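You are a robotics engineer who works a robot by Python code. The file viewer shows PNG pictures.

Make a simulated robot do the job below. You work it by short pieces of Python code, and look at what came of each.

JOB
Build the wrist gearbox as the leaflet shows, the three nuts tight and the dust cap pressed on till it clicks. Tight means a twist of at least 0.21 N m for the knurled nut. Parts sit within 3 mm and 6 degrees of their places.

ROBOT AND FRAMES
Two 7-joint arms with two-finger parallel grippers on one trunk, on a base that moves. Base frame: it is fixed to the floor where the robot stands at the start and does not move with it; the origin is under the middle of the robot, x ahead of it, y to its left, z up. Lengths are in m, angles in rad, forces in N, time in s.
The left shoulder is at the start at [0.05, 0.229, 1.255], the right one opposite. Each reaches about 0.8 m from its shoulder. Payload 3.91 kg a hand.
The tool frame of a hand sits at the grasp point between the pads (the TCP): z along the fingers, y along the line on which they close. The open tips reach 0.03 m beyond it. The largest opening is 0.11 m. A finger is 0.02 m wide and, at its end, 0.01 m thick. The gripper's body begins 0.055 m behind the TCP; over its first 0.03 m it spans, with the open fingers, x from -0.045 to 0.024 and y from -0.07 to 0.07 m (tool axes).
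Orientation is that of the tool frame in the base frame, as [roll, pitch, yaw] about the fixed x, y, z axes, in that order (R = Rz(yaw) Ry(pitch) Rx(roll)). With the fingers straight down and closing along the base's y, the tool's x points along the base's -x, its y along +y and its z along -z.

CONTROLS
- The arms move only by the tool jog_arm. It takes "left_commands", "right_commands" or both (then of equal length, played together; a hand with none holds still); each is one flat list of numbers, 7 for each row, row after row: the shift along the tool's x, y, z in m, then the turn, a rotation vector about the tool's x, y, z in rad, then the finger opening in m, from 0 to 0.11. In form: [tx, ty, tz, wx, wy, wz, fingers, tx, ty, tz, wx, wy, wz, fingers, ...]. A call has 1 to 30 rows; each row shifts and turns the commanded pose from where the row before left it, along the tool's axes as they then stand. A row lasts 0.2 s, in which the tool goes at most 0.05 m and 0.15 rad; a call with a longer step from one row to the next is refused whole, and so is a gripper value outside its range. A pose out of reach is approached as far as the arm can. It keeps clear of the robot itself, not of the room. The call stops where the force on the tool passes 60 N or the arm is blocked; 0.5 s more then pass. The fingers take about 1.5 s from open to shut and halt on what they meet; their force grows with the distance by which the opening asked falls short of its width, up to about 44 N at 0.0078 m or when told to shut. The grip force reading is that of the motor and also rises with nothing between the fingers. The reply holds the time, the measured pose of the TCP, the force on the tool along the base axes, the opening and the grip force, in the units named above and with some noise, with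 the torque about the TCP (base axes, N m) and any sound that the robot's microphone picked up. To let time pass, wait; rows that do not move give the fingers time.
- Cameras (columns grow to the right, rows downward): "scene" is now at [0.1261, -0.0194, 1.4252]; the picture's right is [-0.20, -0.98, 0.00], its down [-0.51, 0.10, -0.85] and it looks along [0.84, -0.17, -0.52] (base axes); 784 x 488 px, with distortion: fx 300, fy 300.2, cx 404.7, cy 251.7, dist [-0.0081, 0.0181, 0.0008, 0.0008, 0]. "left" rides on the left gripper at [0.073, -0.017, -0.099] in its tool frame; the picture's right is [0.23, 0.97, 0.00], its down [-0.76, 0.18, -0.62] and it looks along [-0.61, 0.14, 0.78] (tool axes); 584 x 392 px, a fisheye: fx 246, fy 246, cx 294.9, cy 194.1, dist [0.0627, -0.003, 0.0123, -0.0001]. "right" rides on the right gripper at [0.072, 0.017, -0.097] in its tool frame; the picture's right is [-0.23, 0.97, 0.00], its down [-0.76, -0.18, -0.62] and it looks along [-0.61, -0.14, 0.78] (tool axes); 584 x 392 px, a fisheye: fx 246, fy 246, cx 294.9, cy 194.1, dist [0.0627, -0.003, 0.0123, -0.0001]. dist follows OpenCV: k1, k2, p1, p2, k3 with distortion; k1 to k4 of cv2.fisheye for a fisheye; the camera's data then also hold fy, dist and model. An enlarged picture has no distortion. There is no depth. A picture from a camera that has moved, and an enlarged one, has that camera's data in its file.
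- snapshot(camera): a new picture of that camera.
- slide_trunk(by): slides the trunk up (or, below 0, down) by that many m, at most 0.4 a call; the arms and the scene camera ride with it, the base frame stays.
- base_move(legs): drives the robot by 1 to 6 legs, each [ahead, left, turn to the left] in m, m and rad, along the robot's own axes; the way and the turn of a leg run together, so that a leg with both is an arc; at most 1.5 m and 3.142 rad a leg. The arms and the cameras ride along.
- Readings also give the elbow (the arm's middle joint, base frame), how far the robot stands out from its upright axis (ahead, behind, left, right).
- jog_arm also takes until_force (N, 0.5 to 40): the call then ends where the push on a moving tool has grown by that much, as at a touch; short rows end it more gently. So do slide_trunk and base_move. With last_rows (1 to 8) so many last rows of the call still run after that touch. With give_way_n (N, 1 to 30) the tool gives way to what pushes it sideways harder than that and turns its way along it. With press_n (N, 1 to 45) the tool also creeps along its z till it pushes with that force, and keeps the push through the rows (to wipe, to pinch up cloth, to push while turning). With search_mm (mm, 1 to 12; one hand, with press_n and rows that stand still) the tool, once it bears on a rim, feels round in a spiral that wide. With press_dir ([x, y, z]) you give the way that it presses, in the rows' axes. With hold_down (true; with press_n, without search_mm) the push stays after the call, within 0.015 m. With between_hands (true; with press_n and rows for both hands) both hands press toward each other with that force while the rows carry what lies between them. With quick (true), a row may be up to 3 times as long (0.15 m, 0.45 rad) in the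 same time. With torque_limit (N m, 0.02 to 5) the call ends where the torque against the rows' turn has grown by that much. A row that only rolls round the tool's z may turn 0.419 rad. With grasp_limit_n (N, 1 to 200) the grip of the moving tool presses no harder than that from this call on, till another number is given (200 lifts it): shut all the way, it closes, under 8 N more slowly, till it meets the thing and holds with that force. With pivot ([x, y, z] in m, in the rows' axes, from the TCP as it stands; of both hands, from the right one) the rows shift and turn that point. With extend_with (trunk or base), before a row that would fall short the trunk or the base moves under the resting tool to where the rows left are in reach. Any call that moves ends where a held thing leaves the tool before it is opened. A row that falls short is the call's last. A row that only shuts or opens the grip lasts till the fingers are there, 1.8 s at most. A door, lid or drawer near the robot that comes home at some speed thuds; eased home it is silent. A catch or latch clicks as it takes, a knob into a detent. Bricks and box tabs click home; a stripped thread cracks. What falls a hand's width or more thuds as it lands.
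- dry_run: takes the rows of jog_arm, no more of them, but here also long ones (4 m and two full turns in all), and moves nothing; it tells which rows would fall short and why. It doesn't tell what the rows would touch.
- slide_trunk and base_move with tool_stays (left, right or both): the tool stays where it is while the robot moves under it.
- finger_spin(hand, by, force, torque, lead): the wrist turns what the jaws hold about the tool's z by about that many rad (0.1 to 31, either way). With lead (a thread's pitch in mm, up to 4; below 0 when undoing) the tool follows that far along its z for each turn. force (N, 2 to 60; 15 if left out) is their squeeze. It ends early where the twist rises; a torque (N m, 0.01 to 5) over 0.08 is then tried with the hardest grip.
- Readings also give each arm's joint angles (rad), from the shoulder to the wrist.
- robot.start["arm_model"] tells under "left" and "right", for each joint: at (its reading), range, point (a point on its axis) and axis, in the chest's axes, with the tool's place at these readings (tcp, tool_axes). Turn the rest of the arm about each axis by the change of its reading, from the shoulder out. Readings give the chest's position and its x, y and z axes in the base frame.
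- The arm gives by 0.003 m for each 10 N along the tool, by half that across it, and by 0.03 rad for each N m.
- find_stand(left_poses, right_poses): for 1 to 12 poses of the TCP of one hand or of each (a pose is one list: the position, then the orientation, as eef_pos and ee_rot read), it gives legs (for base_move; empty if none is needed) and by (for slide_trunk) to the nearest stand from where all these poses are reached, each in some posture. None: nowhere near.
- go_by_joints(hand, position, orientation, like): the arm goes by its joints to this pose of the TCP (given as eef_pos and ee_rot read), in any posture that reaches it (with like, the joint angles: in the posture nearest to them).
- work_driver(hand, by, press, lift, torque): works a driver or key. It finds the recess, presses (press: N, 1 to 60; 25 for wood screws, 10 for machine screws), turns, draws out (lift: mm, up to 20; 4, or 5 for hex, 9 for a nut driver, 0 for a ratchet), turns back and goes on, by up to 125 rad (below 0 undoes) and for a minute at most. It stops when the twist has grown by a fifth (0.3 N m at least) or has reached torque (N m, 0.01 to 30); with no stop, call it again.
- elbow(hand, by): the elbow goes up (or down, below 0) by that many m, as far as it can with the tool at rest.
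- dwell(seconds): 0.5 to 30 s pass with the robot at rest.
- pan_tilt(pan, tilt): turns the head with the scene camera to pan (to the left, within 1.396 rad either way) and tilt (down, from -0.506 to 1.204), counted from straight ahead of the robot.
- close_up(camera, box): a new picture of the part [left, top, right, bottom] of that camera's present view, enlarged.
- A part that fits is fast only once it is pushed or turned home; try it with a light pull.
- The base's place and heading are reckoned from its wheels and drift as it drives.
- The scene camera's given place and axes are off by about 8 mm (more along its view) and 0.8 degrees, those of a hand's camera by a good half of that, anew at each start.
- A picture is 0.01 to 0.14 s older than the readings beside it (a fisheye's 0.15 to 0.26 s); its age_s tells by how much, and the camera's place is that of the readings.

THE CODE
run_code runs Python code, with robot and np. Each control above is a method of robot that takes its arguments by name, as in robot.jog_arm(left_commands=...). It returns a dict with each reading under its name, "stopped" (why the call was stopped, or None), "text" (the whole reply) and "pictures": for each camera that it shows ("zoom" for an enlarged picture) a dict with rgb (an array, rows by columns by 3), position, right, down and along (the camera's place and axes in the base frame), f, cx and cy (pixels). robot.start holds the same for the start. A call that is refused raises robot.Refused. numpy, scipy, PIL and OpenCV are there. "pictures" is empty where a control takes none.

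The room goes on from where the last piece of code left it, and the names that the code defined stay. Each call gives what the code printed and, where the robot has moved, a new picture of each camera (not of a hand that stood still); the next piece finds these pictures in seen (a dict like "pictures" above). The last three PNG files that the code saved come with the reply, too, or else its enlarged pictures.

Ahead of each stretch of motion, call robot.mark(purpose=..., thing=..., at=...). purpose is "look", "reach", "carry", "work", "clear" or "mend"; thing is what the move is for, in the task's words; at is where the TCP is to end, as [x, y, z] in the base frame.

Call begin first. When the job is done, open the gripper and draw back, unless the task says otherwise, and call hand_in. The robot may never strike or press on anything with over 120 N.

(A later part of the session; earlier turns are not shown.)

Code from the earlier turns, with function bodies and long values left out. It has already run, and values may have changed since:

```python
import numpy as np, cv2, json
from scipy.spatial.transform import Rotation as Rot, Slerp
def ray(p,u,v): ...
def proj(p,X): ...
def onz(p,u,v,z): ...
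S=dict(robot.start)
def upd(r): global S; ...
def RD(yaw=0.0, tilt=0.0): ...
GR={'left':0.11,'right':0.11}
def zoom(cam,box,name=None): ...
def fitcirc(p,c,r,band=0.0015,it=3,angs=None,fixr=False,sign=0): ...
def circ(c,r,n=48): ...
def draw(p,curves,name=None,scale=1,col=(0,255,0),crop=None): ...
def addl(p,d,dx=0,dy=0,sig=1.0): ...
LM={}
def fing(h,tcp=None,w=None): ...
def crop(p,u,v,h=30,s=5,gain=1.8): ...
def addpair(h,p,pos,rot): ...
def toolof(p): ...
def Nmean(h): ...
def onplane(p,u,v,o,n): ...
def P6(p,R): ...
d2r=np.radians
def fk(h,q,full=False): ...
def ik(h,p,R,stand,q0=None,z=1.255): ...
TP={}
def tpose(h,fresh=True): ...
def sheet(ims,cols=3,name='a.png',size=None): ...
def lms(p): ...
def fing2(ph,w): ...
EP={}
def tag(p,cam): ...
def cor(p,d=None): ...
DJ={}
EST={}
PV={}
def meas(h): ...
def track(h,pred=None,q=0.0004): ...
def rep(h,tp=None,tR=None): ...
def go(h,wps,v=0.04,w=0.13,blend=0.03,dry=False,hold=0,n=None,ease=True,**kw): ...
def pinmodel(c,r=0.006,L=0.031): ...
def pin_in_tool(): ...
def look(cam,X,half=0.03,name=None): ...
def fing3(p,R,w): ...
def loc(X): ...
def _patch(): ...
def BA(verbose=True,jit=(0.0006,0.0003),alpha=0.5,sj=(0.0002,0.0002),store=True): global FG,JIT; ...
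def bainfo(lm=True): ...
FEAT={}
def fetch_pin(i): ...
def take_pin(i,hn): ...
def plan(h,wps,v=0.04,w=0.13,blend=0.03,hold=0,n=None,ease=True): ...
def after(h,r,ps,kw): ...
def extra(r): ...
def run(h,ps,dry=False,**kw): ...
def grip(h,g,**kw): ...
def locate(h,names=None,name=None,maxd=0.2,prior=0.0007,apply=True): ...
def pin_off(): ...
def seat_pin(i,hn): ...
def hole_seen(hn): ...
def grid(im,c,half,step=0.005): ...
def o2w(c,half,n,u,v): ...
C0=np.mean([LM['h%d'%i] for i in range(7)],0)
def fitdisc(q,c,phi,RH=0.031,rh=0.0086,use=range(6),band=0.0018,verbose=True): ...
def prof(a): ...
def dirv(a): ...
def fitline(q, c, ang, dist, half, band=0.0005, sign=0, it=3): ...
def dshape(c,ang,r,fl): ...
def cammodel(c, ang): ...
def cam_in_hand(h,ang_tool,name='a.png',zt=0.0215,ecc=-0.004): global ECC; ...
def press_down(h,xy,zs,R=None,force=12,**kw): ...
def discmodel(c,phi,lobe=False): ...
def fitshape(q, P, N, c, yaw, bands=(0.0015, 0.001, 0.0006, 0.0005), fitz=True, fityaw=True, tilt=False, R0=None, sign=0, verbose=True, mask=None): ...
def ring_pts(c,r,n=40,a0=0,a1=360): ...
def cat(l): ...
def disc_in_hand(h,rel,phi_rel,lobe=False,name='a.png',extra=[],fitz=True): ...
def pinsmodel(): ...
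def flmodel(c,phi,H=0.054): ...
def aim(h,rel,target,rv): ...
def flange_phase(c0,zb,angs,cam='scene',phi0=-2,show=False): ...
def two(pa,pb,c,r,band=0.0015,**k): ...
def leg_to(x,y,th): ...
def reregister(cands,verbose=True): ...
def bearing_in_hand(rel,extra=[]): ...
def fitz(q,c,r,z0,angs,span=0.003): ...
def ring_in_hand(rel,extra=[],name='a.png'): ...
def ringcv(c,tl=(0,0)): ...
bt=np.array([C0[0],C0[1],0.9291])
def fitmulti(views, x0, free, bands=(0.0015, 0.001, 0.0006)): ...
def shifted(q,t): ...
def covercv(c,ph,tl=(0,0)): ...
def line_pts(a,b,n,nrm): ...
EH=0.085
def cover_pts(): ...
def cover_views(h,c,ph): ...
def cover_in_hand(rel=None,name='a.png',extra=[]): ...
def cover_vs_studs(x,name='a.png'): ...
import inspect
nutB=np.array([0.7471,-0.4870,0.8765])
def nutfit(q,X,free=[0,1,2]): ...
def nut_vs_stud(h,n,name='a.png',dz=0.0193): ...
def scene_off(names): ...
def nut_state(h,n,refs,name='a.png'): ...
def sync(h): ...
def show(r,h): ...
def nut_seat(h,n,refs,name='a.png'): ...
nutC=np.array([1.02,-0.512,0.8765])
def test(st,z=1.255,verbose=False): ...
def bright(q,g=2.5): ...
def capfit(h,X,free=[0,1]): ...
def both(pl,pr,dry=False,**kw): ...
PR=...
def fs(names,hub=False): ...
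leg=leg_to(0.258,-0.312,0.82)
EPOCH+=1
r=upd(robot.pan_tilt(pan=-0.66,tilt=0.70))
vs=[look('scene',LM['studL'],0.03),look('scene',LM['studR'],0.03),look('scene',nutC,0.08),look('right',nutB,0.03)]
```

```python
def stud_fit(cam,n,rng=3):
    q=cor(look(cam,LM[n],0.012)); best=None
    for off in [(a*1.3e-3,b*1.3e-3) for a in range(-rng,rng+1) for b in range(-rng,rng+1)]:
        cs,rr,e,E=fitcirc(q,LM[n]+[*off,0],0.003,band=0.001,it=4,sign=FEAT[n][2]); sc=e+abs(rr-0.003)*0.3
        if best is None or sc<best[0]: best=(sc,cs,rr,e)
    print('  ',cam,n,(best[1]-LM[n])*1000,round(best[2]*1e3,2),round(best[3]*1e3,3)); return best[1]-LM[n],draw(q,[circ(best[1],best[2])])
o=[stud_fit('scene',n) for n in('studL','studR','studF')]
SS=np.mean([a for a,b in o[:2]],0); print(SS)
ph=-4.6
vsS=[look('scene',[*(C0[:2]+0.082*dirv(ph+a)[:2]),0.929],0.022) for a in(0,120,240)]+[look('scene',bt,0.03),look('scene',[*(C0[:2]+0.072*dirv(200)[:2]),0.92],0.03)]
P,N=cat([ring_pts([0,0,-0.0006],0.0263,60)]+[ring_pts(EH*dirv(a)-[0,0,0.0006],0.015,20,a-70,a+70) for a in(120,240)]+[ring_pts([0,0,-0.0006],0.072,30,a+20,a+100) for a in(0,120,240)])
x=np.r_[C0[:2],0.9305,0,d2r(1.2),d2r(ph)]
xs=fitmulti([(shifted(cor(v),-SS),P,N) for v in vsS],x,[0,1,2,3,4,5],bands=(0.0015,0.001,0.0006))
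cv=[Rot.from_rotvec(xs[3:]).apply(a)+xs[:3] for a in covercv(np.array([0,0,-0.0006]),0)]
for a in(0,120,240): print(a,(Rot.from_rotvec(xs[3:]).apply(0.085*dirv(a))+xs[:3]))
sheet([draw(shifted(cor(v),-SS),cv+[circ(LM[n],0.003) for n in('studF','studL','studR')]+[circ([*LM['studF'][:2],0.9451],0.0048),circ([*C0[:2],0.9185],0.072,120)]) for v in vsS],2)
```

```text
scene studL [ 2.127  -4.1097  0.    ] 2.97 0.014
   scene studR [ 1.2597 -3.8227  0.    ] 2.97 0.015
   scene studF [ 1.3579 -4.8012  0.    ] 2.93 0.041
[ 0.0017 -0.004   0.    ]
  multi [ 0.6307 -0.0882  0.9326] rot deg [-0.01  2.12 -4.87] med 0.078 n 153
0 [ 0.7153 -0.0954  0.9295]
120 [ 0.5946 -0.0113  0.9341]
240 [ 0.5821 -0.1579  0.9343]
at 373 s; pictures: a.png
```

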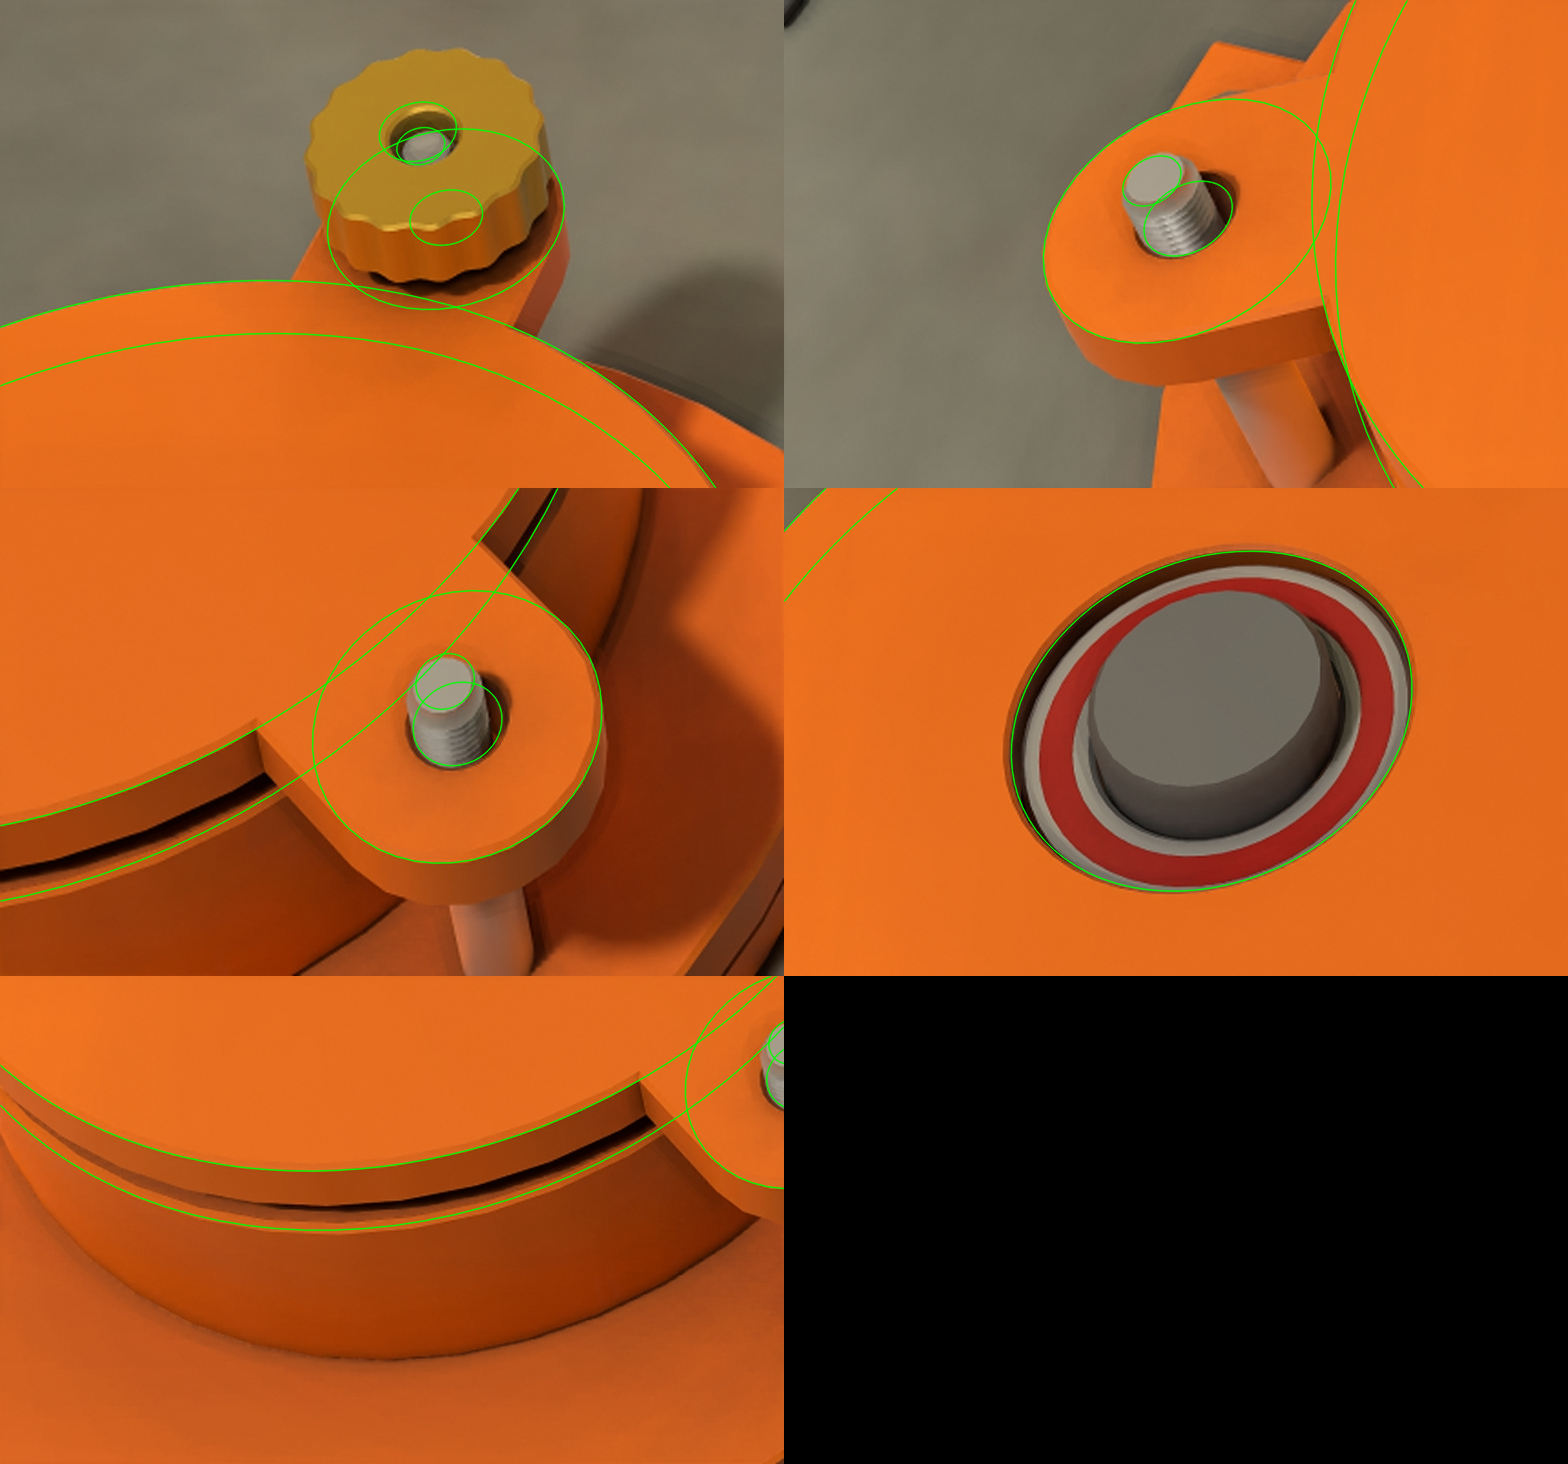

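```python
dG=np.array([0.0012,-0.0042,0])
for n in('studF','studL','studR'): LM[n]=LM[n]+dG
C0=C0+dG; bt=bt+dG; SS=SS-dG
q=cor(look('right',nutB,0.025)); nutB=nutfit(q,nutB)
sF=LM['studF']; p,R=EST['right']
robot.mark(purpose='mend',thing='knurled nut',at=[float(sF[0]),float(sF[1]),0.9645])
RF=RD(d2r(-70))
wps=[(np.array([0.722,-0.28,1.012]),RD(d2r(-50)),None),(np.array([sF[0],sF[1],0.992]),RF,0.044)]
ps=plan('right',wps,v=0.042,blend=0.04,hold=2); r=run('right',ps,dry=True)
if 'every row is in reach' in r['text']:
    r=run('right',ps)
    X=np.r_[sF[:2],0.9448]; q=cor(look('right',X,0.024)); cF=nutfit(q,X)
    sheet([draw(q,[circ(cF,0.00436),circ(cF,0.015)]),look('scene',X,0.05)['rgb']],2)
```

```text
multi [ 0.7482 -0.4882  0.8765] rot deg [0. 0. 0.] med 0.196 n 40
  hole [ 0.7483 -0.488   0.8765] 4.34 0.26 outer [ 0.7474 -0.4893  0.8765] 14.17
14 rows every row is in reach
right t=375.7 est [ 0.717  -0.0976  0.9911] rot [  0.01  -0.06 -70.  ] F [-0.1, -0.3, -0.3] T [0.0, 0.01, 0.0] w 0.0442 gf 0.0
    cam-aim [-0.6 -0.2 -1. ] read-aim [ 0.7  1.1 -1.8] rot mrad [-0.5 -0.8  0. ] q [ 1.29  0.75 -1.42  1.72 -1.78  1.56 -0.14]
  multi [ 0.7173 -0.0988  0.9448] rot deg [0. 0. 0.] med 0.02 n 40
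  hole [ 0.7173 -0.0986  0.9448] 4.34 0.02 outer [ 0.7174 -0.0986  0.9448] 14.57
at 376 s; pictures: scene, right, a.png
```

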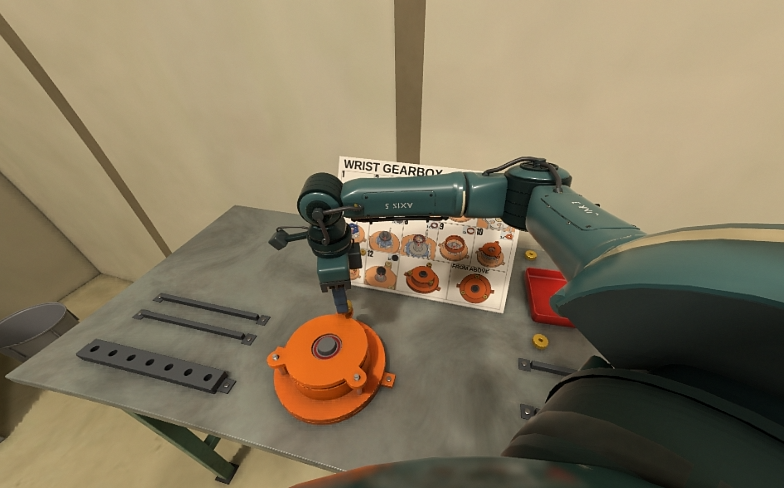

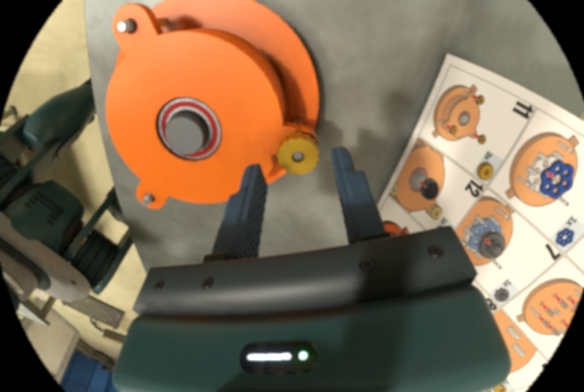

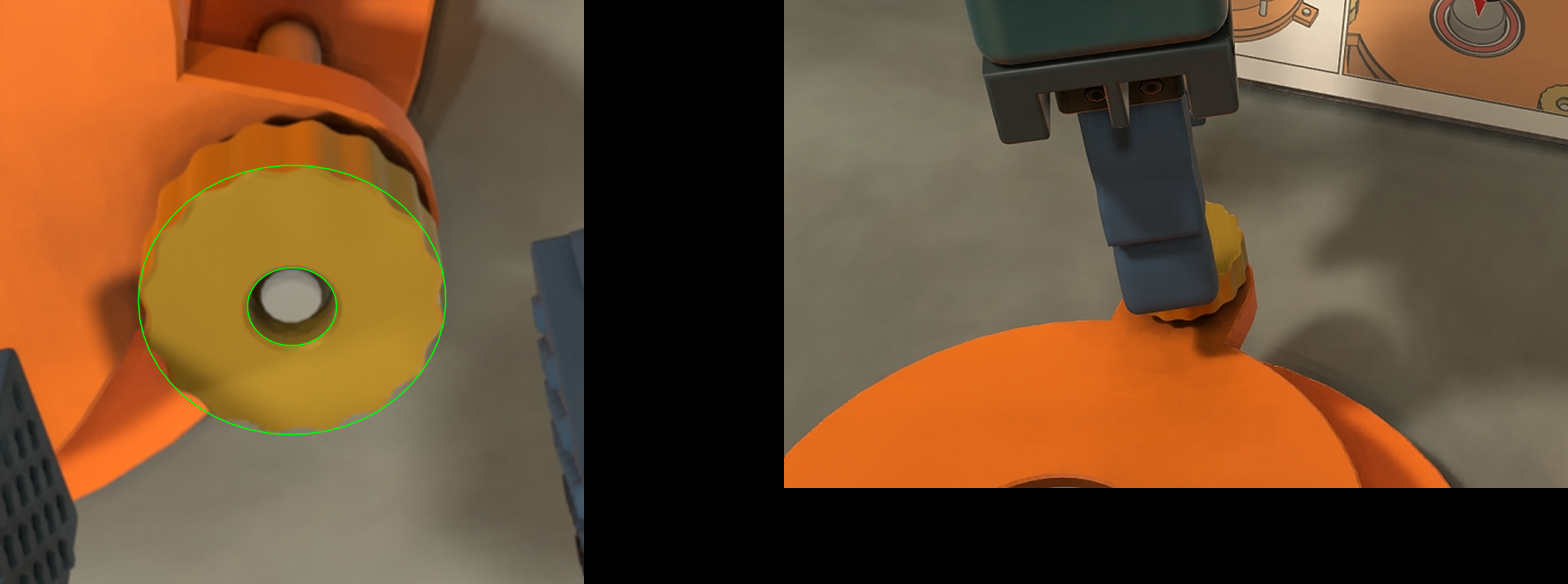

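```python
r=go('right',[(np.array([cF[0],cF[1],0.9647]),None,0.038)],v=0.02)
r=grip('right',0.018)
rows=[]
for a in[0.08,0.15]+[0.3]*6+[0.2,0.07]: rows+=[0,0,-a*0.00125/2/np.pi,0,0,-a,0.018]
rows+=[0,0,0,0,0,0,0.018]*2
r=upd(robot.jog_arm(right_commands=rows)); show(r,'right'); sync('right')
def cover_pose(name='a.png',ears=(120,240)):
    vsS=[look('scene',[*(C0[:2]+0.082*dirv(ph+a)[:2]),0.929],0.022) for a in(120,240)]+[look('scene',bt,0.03),look('scene',[*(C0[:2]+0.072*dirv(200)[:2]),0.92],0.03)]
    P,N=cat([ring_pts([0,0,-0.0006],0.0263,60)]+[ring_pts(EH*dirv(a)-[0,0,0.0006],0.015,20,a-70,a+70) for a in ears]+[ring_pts([0,0,-0.0006],0.072,30,a+20,a+100) for a in(0,120,240)])
    x=np.r_[C0[:2],0.9305,0,d2r(0.6),d2r(ph)]
    xs=fitmulti([(shifted(cor(v),-SS),P,N) for v in vsS],x,[0,1,2,3,4,5],bands=(0.002,0.0015,0.001,0.0006))
    sheet([v['rgb'] for v in vsS],2,name); return xs
xs=cover_pose()
```

```text
right t=377.2 est [ 0.7175 -0.0985  0.9647] rot [  0.05  -0.03 -70.04] F [0.4, 0.5, 0.1] T [0.04, -0.01, -0.03] w 0.0377 gf 0.0
    cam-aim [-0.6 -0.3 -0.5] read-aim [1.9 1.  0.4] rot mrad [ 0.4 -0.9 -0.7] q [ 1.25  0.74 -1.44  1.7  -1.82  1.51 -0.15]
right t=377.7 est [ 0.7172 -0.0984  0.9645] rot [ -0.16   0.08 -69.93] F [-1.9, -1.2, 0.0] T [-0.06, 0.01, 0.01] w 0.0281 gf 41.8
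    cam-aim [-2.3 -0.2  0.8] read-aim [ 0.1  0.9 -1.7] rot mrad [-1.4  2.5  1.2] q [ 1.25  0.74 -1.44  1.7  -1.82  1.51 -0.15]
right t 380.2 read [ 0.7176 -0.0974  0.9634] yaw [ 0.  -0.1 62.1] F [-2.6, 3.1, 0.6] T [-0.03, -0.02, -0.02] w 0.0281 gf 41.7 q7 -2.436 allow [5.76, -0.524]
  multi [ 0.631  -0.0928  0.9301] rot deg [-0.29  1.18 -5.02] med 0.095 n 134
at 380 s; pictures: scene, right, a.png
```

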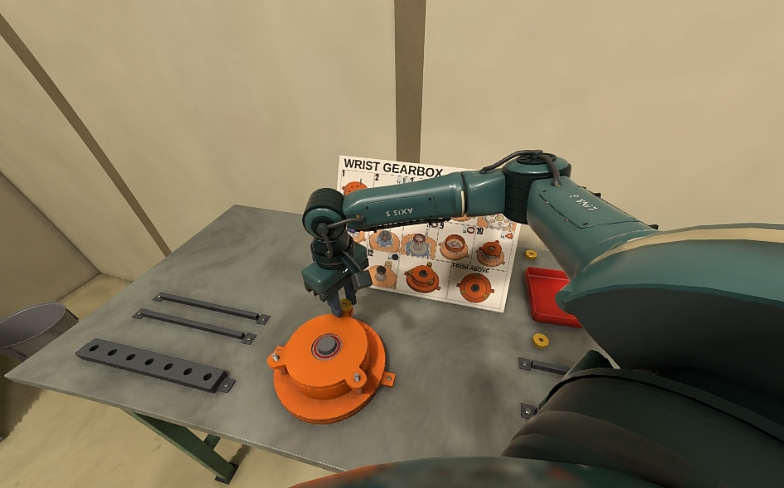

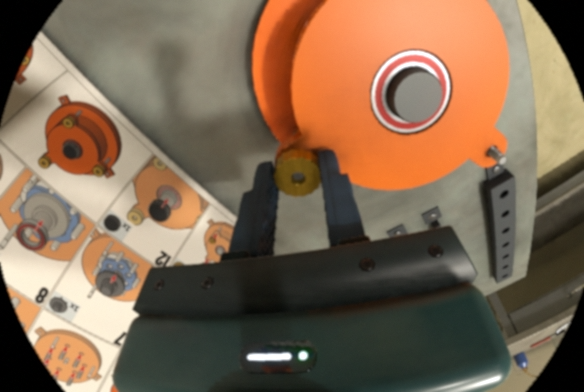

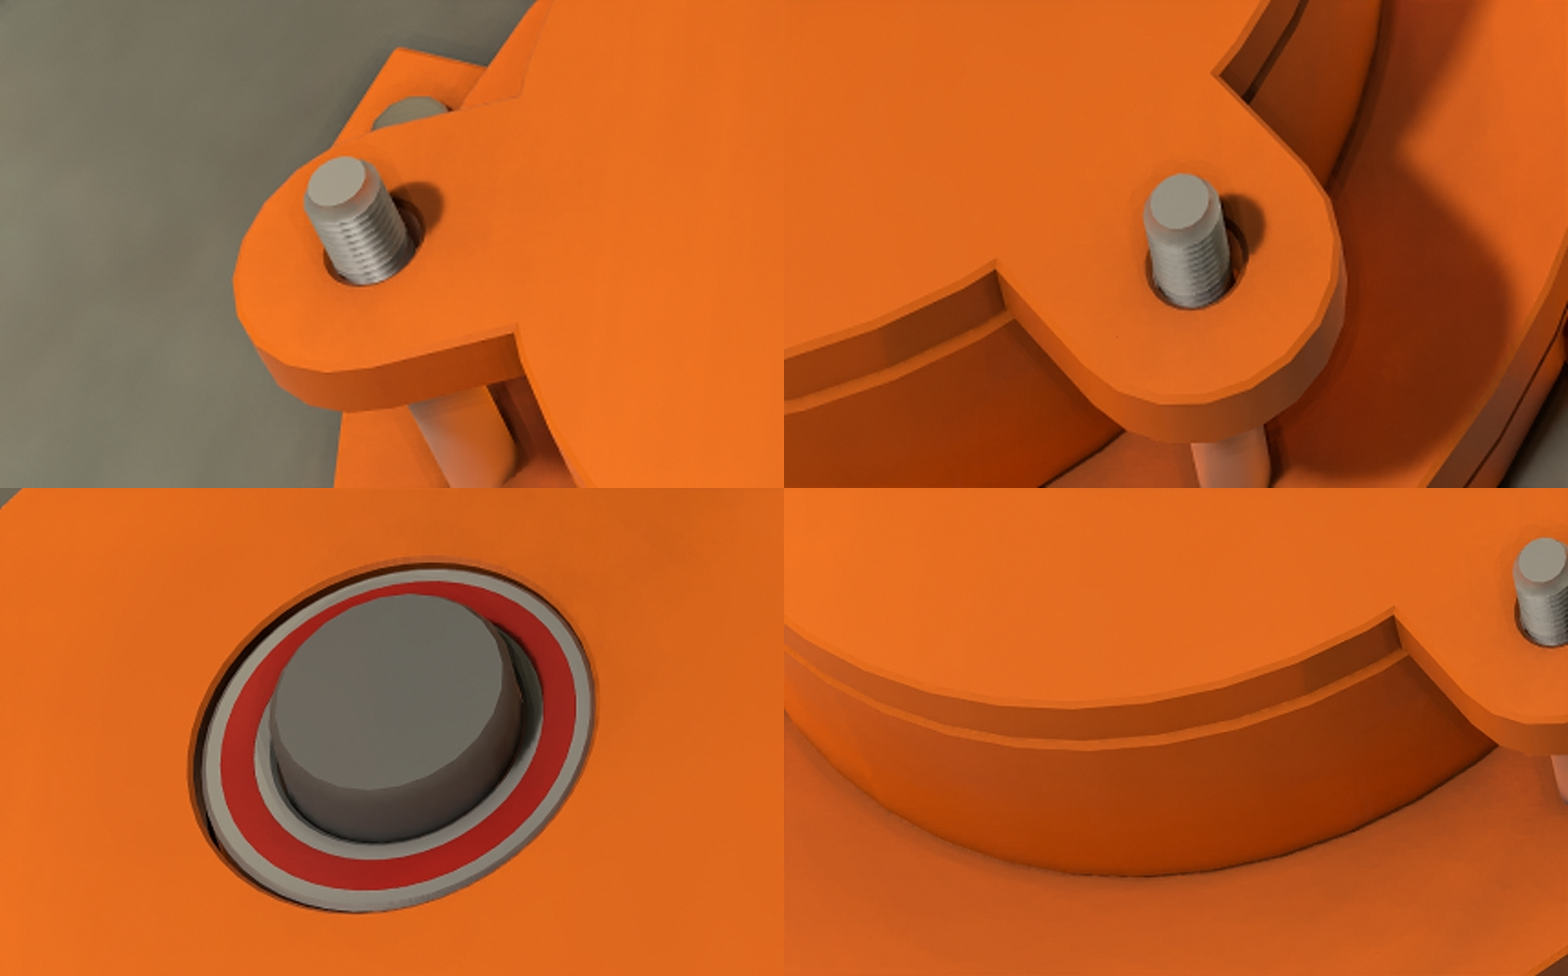

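```python
vC=look('scene',nutC,0.03); q=shifted(cor(vC),-SS*0); 
vE=zoom('scene',[470,160,600,340]); 
GR['right']=0.018
r=grip('right',0.040)
p,R=EST['right']
robot.mark(purpose='reach',thing='knurled nut',at=[float(nutB[0]),float(nutB[1]),0.8958])
RBn=RD(d2r(15)); nutB=np.array([0.7478,-0.4888,0.8765])
wps=[(p+[0,-0.001,0.026],None,0.042),(np.array([0.735,-0.30,0.995]),RD(d2r(30)),0.046),(np.array([nutB[0],nutB[1],0.926]),RBn,0.046)]
ps=plan('right',wps,v=0.042,blend=0.025,hold=2); r=run('right',ps,dry=True)
if 'every row is in reach' in r['text']:
    r=run('right',ps)
    qh=cor(look('right',nutB,0.024)); cB=nutfit(qh,nutB)
    sheet([draw(qh,[circ(cB,0.00436),circ(cB,0.015)]),draw(q,[circ(nutC,0.015)]),vE['rgb']],2)
```

```text
right t=381.1 est [ 0.7176 -0.0987  0.9647] rot [ 0.12 -0.15 61.63] F [0.9, -0.4, 0.0] T [0.01, 0.04, 0.0] w 0.0399 gf 0.1
    cam-aim [-0.  -2.1  1.4] read-aim [1.3 0.6 0.9] rot mrad [ 1.9  0.7 -7.3] q [ 1.35  0.75 -1.58  1.7  -1.75  1.44 -2.43]
15 rows every row is in reach
right t=384.2 est [ 0.7468 -0.4893  0.9259] rot [ 0.08  0.02 14.68] F [-0.2, -0.6, 0.2] T [-0.01, 0.03, 0.01] w 0.0459 gf 0.1
    cam-aim [-3.1 -2.  -0.2] read-aim [-0.6  0.3 -0.2] rot mrad [ 1.3  0.5 -5.6] q [ 1.13  1.95 -1.77  2.16 -1.79  0.97 -2.32]
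  multi [ 0.7481 -0.4926  0.8765] rot deg [0. 0. 0.] med 0.033 n 40
  hole [ 0.7479 -0.4926  0.8765] 4.33 0.017 outer [ 0.7479 -0.4926  0.8765] 14.51
at 384 s; pictures: scene, right, a.png
```

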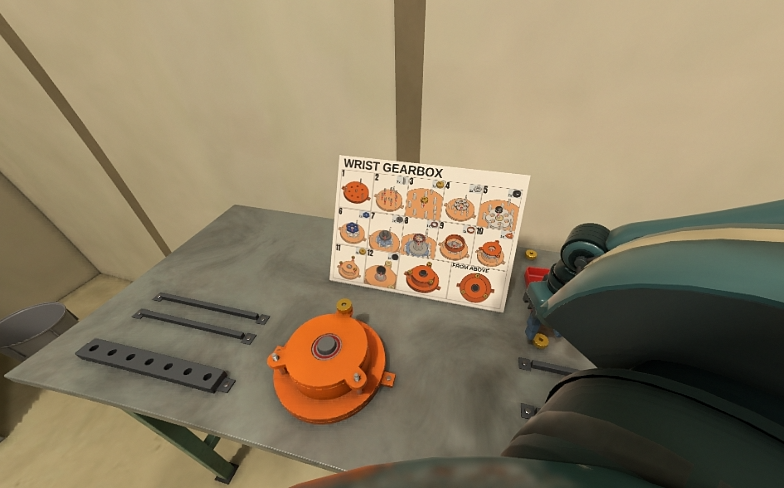

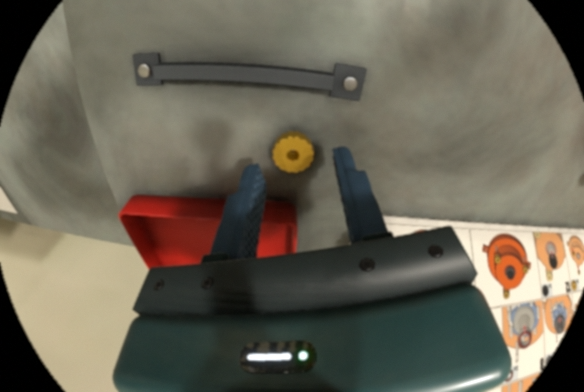

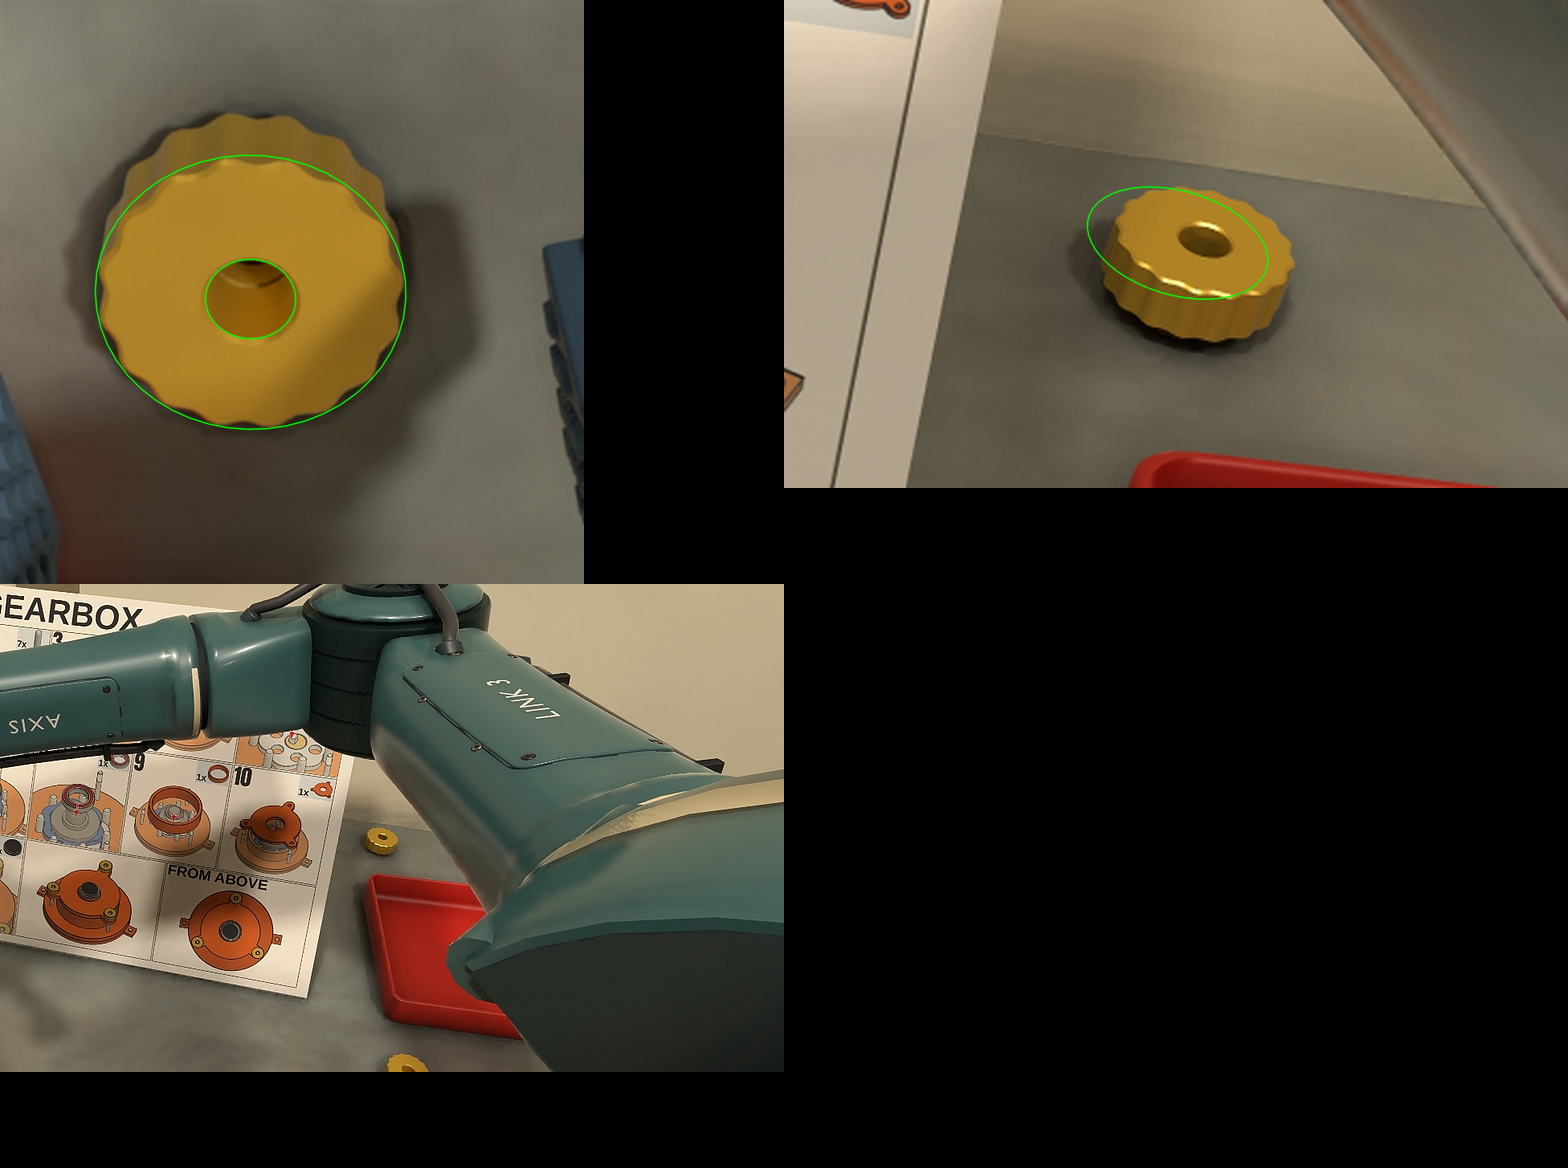

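```python
nutC=nutfit(cor(vC),onz(cor(vC),1206-784,241,0.8765))
vE=zoom('scene',[480,160,580,330])
r=go('right',[(np.array([cB[0],cB[1],0.915]),None,0.043),(np.array([cB[0],cB[1],0.8958]),None,0.040)],v=0.02,blend=0.005)
r=grip('right',0.018)
p,R=EST['right']; q=cor(look('right',p-[0,0,0.019],0.028)); c2=nutfit(q,np.r_[p[:2],0.8765]); rel=R.inv().apply(c2-p); print('nut in tool',rel*1000)
assert 0.026<S['right_gripper_width']<0.031 and np.linalg.norm(rel[:2])<0.002
sL=LM['studL']
robot.mark(purpose='carry',thing='knurled nut',at=[float(sL[0]),float(sL[1]),0.972])
hv=np.r_[sL[:2]+0.014*dirv(0)[:2],0.990]
wps=[(p+[-0.002,0.004,0.04],None,None),(np.array([0.70,-0.30,1.0]),None,None),(np.array([0.635,-0.07,1.0]),None,None),(hv,None,None)]
ps=plan('right',wps,v=0.042,blend=0.03,hold=2); r=run('right',ps,dry=True)
if 'every row is in reach' in r['text']:
    r=run('right',ps)
    import types
    src=inspect.getsource(nut_vs_stud).replace('sheet(ims,3,name)','sheet(ims,2,name)'); exec(src)
    rel,cs=nut_vs_stud('right','studL',dz=rel[2])
```

```text
multi [ 1.0212 -0.5169  0.8765] rot deg [0. 0. 0.] med 0.049 n 40
  hole [ 1.0209 -0.5168  0.8765] 4.33 0.047 outer [ 1.021  -0.5169  0.8765] 14.62
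right t=385.3 est [ 0.7477 -0.493   0.8961] rot [ 0.07  0.11 14.65] F [0.1, -0.3, -0.4] T [-0.01, -0.01, 0.0] w 0.0405 gf 0.1
    cam-aim [-0.9 -0.8  0.9] read-aim [-0.3 -1.   0.5] rot mrad [ 1.   2.  -6.1] q [ 1.09  1.89 -1.83  2.1  -1.84  0.88 -2.29]
right t=386.1 est [ 0.7476 -0.4931  0.8962] rot [ 0.06  0.1  14.65] F [0.3, 0.8, 0.3] T [-0.02, 0.03, 0.0] w 0.0283 gf 42.9
    cam-aim [-0.7 -0.5  0.6] read-aim [-0.1 -0.6  0.2] rot mrad [ 0.9  1.9 -6.2] q [ 1.09  1.89 -1.83  2.1  -1.84  0.88 -2.29]
  multi [ 0.7475 -0.4928  0.8765] rot deg [0. 0. 0.] med 0.045 n 40
  hole [ 0.7473 -0.4929  0.8765] 4.34 0.033 outer [ 0.7473 -0.4929  0.8765] 14.22
nut in tool [ 0.1975  0.2887 19.672 ]
18 rows every row is in reach
right t=389.8 est [ 0.6096 -0.0141  0.9903] rot [ 0.1   0.14 14.8 ] F [-0.1, 0.1, -0.6] T [0.04, -0.01, -0.02] w 0.0283 gf 42.9
    cam-aim [1.1 0.1 0.3] read-aim [1.5 0.2 0.9] rot mrad [ 1.4  2.6 -3.6] q [ 1.4   0.4  -1.56  1.62 -1.74  1.52 -1.35]
  multi [ 0.6095 -0.0139  0.9706] rot deg [0. 0. 0.] med 0.038 n 40
  hole [ 0.6093 -0.0139  0.9706] 4.32 0.028 outer [ 0.6094 -0.014   0.9706] 14.2
nut in tool [ 0.2     0.2671 19.673 ]
stud [ 0.5948 -0.0138  0.9423] vs LM [-0.1823  0.4368  0.    ] r 0.0030022545641863714 0.003 e 1.9482610811403546e-05
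at 390 s; pictures: scene, right, a.png
```

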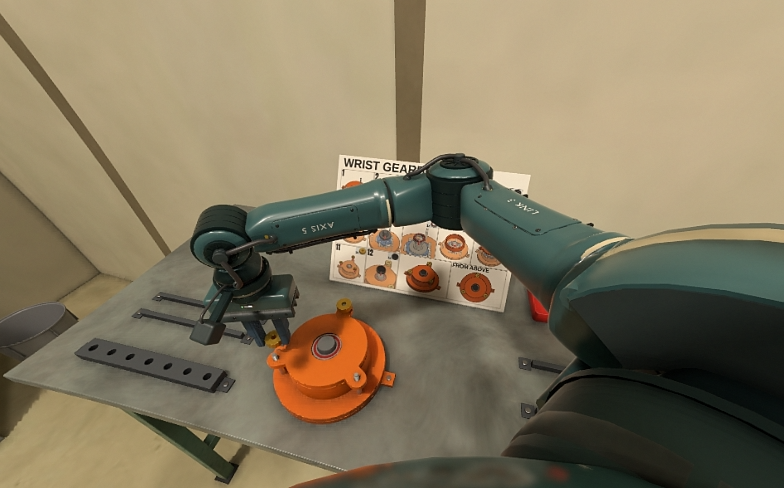

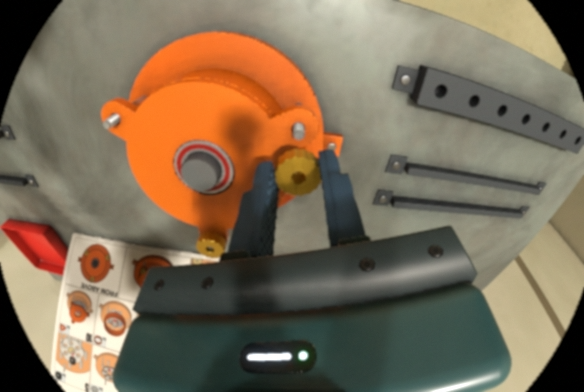

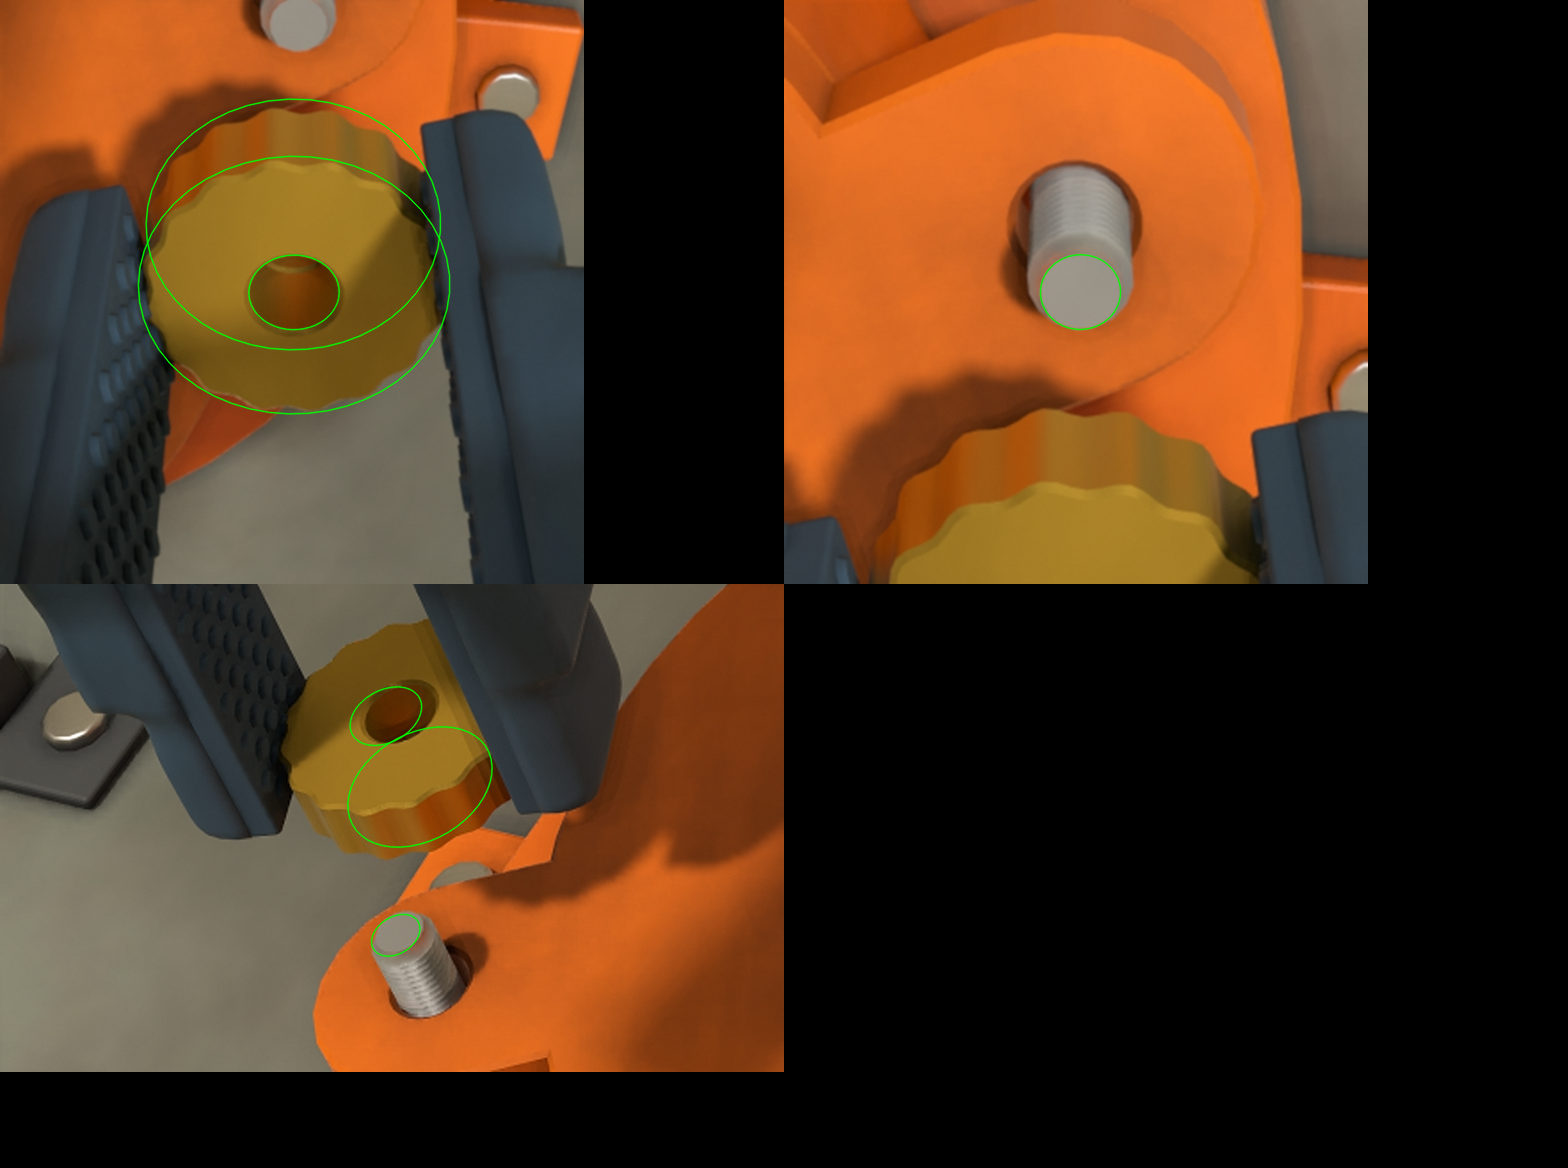

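```python
def hole_ray(q,X):
    best=None
    for off in [(a*1.2e-3,b*1.2e-3) for a in(-1,0,1) for b in(-1,0,1)]:
        c,r_,e,E=fitcirc(q,X+[*off,0],0.00436,band=0.0009,it=4); sc=e+min(abs(r_-0.00436),abs(r_-0.0048))*0.3
        if best is None or sc<best[0]: best=(sc,c,r_,e)
    return best[1:]
def align(h,n,stud=True,name='a.png',sref=None):
    p,R=EST[h]; X=p+R.apply(rel); cons=[]; ims=[]
    if stud:
        d,im=stud_fit(h,n,2); ims.append(im); q=cor(look(h,LM[n],0.012)); o,u=ray(q,*proj(q,LM[n]+d)[0]); cons.append((LM[n]-o,u,0.00015))
    so,im=stud_fit('scene',sref or n,2); ims.append(im)
    if sref: so=so+SDIFF
    q=shifted(cor(look('scene',X,0.024)),-so); c,r_,e=hole_ray(q,X); print('  scene hole',(c-X)*1000,r_,e); ims.append(draw(q,[circ(c,r_)]))
    if e<0.00008: o,u=ray(q,*proj(q,c)[0]); cons.append((o-X,u,0.0002))
    A=np.diag([1/0.0015**2,1/0.0015**2,1/0.0007**2]); b=np.zeros(3)
    for v,u,s in cons: M=(np.eye(3)-np.outer(u,u))/s**2; A+=M; b+=M@v
    t=np.linalg.solve(A,b); print('  hand shift',t*1000,'res',[round(np.linalg.norm((np.eye(3)-np.outer(u,u))@(v-t))*1000,2) for v,u,s in cons],'nut - stud',(X+t-LM[n])*1000)
    EST[h]=(p+t,R); PV[h]=0.0002**2; k=TP[h]['key']; DJ[k]=DJ[k]+t
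    sheet(ims,2,name); return so
soL=align('right','studL'); soR,_=stud_fit('scene','studR',2); SDIFF=soL-soR
```

```text
right studL [-0.1829  0.436   0.    ] 3.0 0.016
   scene studL [0.9852 0.0072 0.    ] 2.97 0.023
  scene hole [ 0.0898 -1.5132  0.    ] 0.004361155803832417 2.9958220995959448e-05
  hand shift [ 0.7974 -0.5109 -1.2505] res [np.float64(0.11), np.float64(0.23)] nut - stud [15.1484 -0.188  27.1071]
   scene studR [0.105  0.2865 0.    ] 2.97 0.015
at 390 s; pictures: a.png
```

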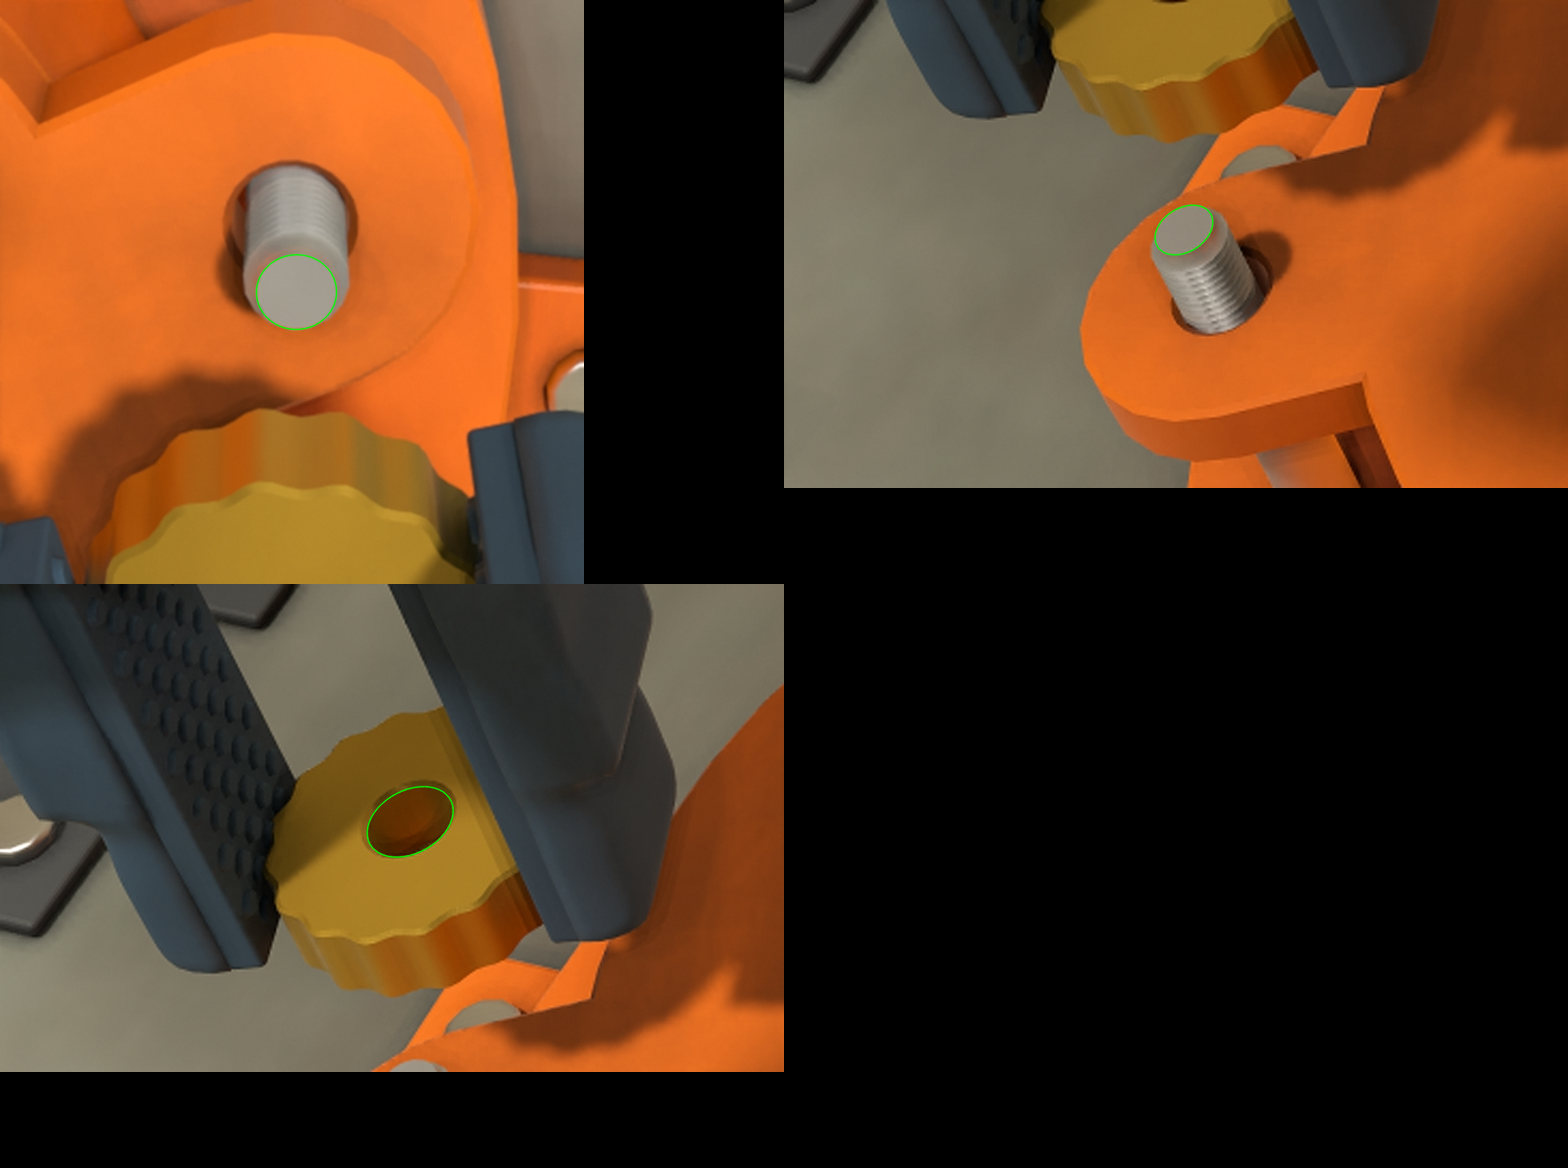

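```python
p,R=EST['right']; xy=p[:2]+[-0.0149,0.00015]
r=go('right',[(np.r_[xy,0.9803],None,None)],v=0.008,hold=2)
so=align('right','studL',stud=False,sref='studR')
```

```text
right t=391.3 est [ 0.5956 -0.0144  0.9805] rot [ 0.04  0.11 14.75] F [-0.1, 0.0, -0.7] T [0.0, 0.02, 0.03] w 0.0283 gf 42.3
    cam-aim [ 1.1 -1.   2.5] read-aim [1.1 2.2 1.4] rot mrad [ 0.4  1.9 -4.3] q [ 1.38  0.38 -1.57  1.64 -1.75  1.51 -1.31]
   scene studR [0.0239 0.3817 0.    ] 2.97 0.02
  scene hole [-0.1703 -0.8693  0.    ] 0.004383208744523532 2.57134118870116e-05
  hand shift [-0.1036 -0.7841 -0.1123] res [np.float64(0.02)] nut - stud [ 0.289  -0.7637 18.4833]
at 391 s; pictures: scene, right, a.png
```

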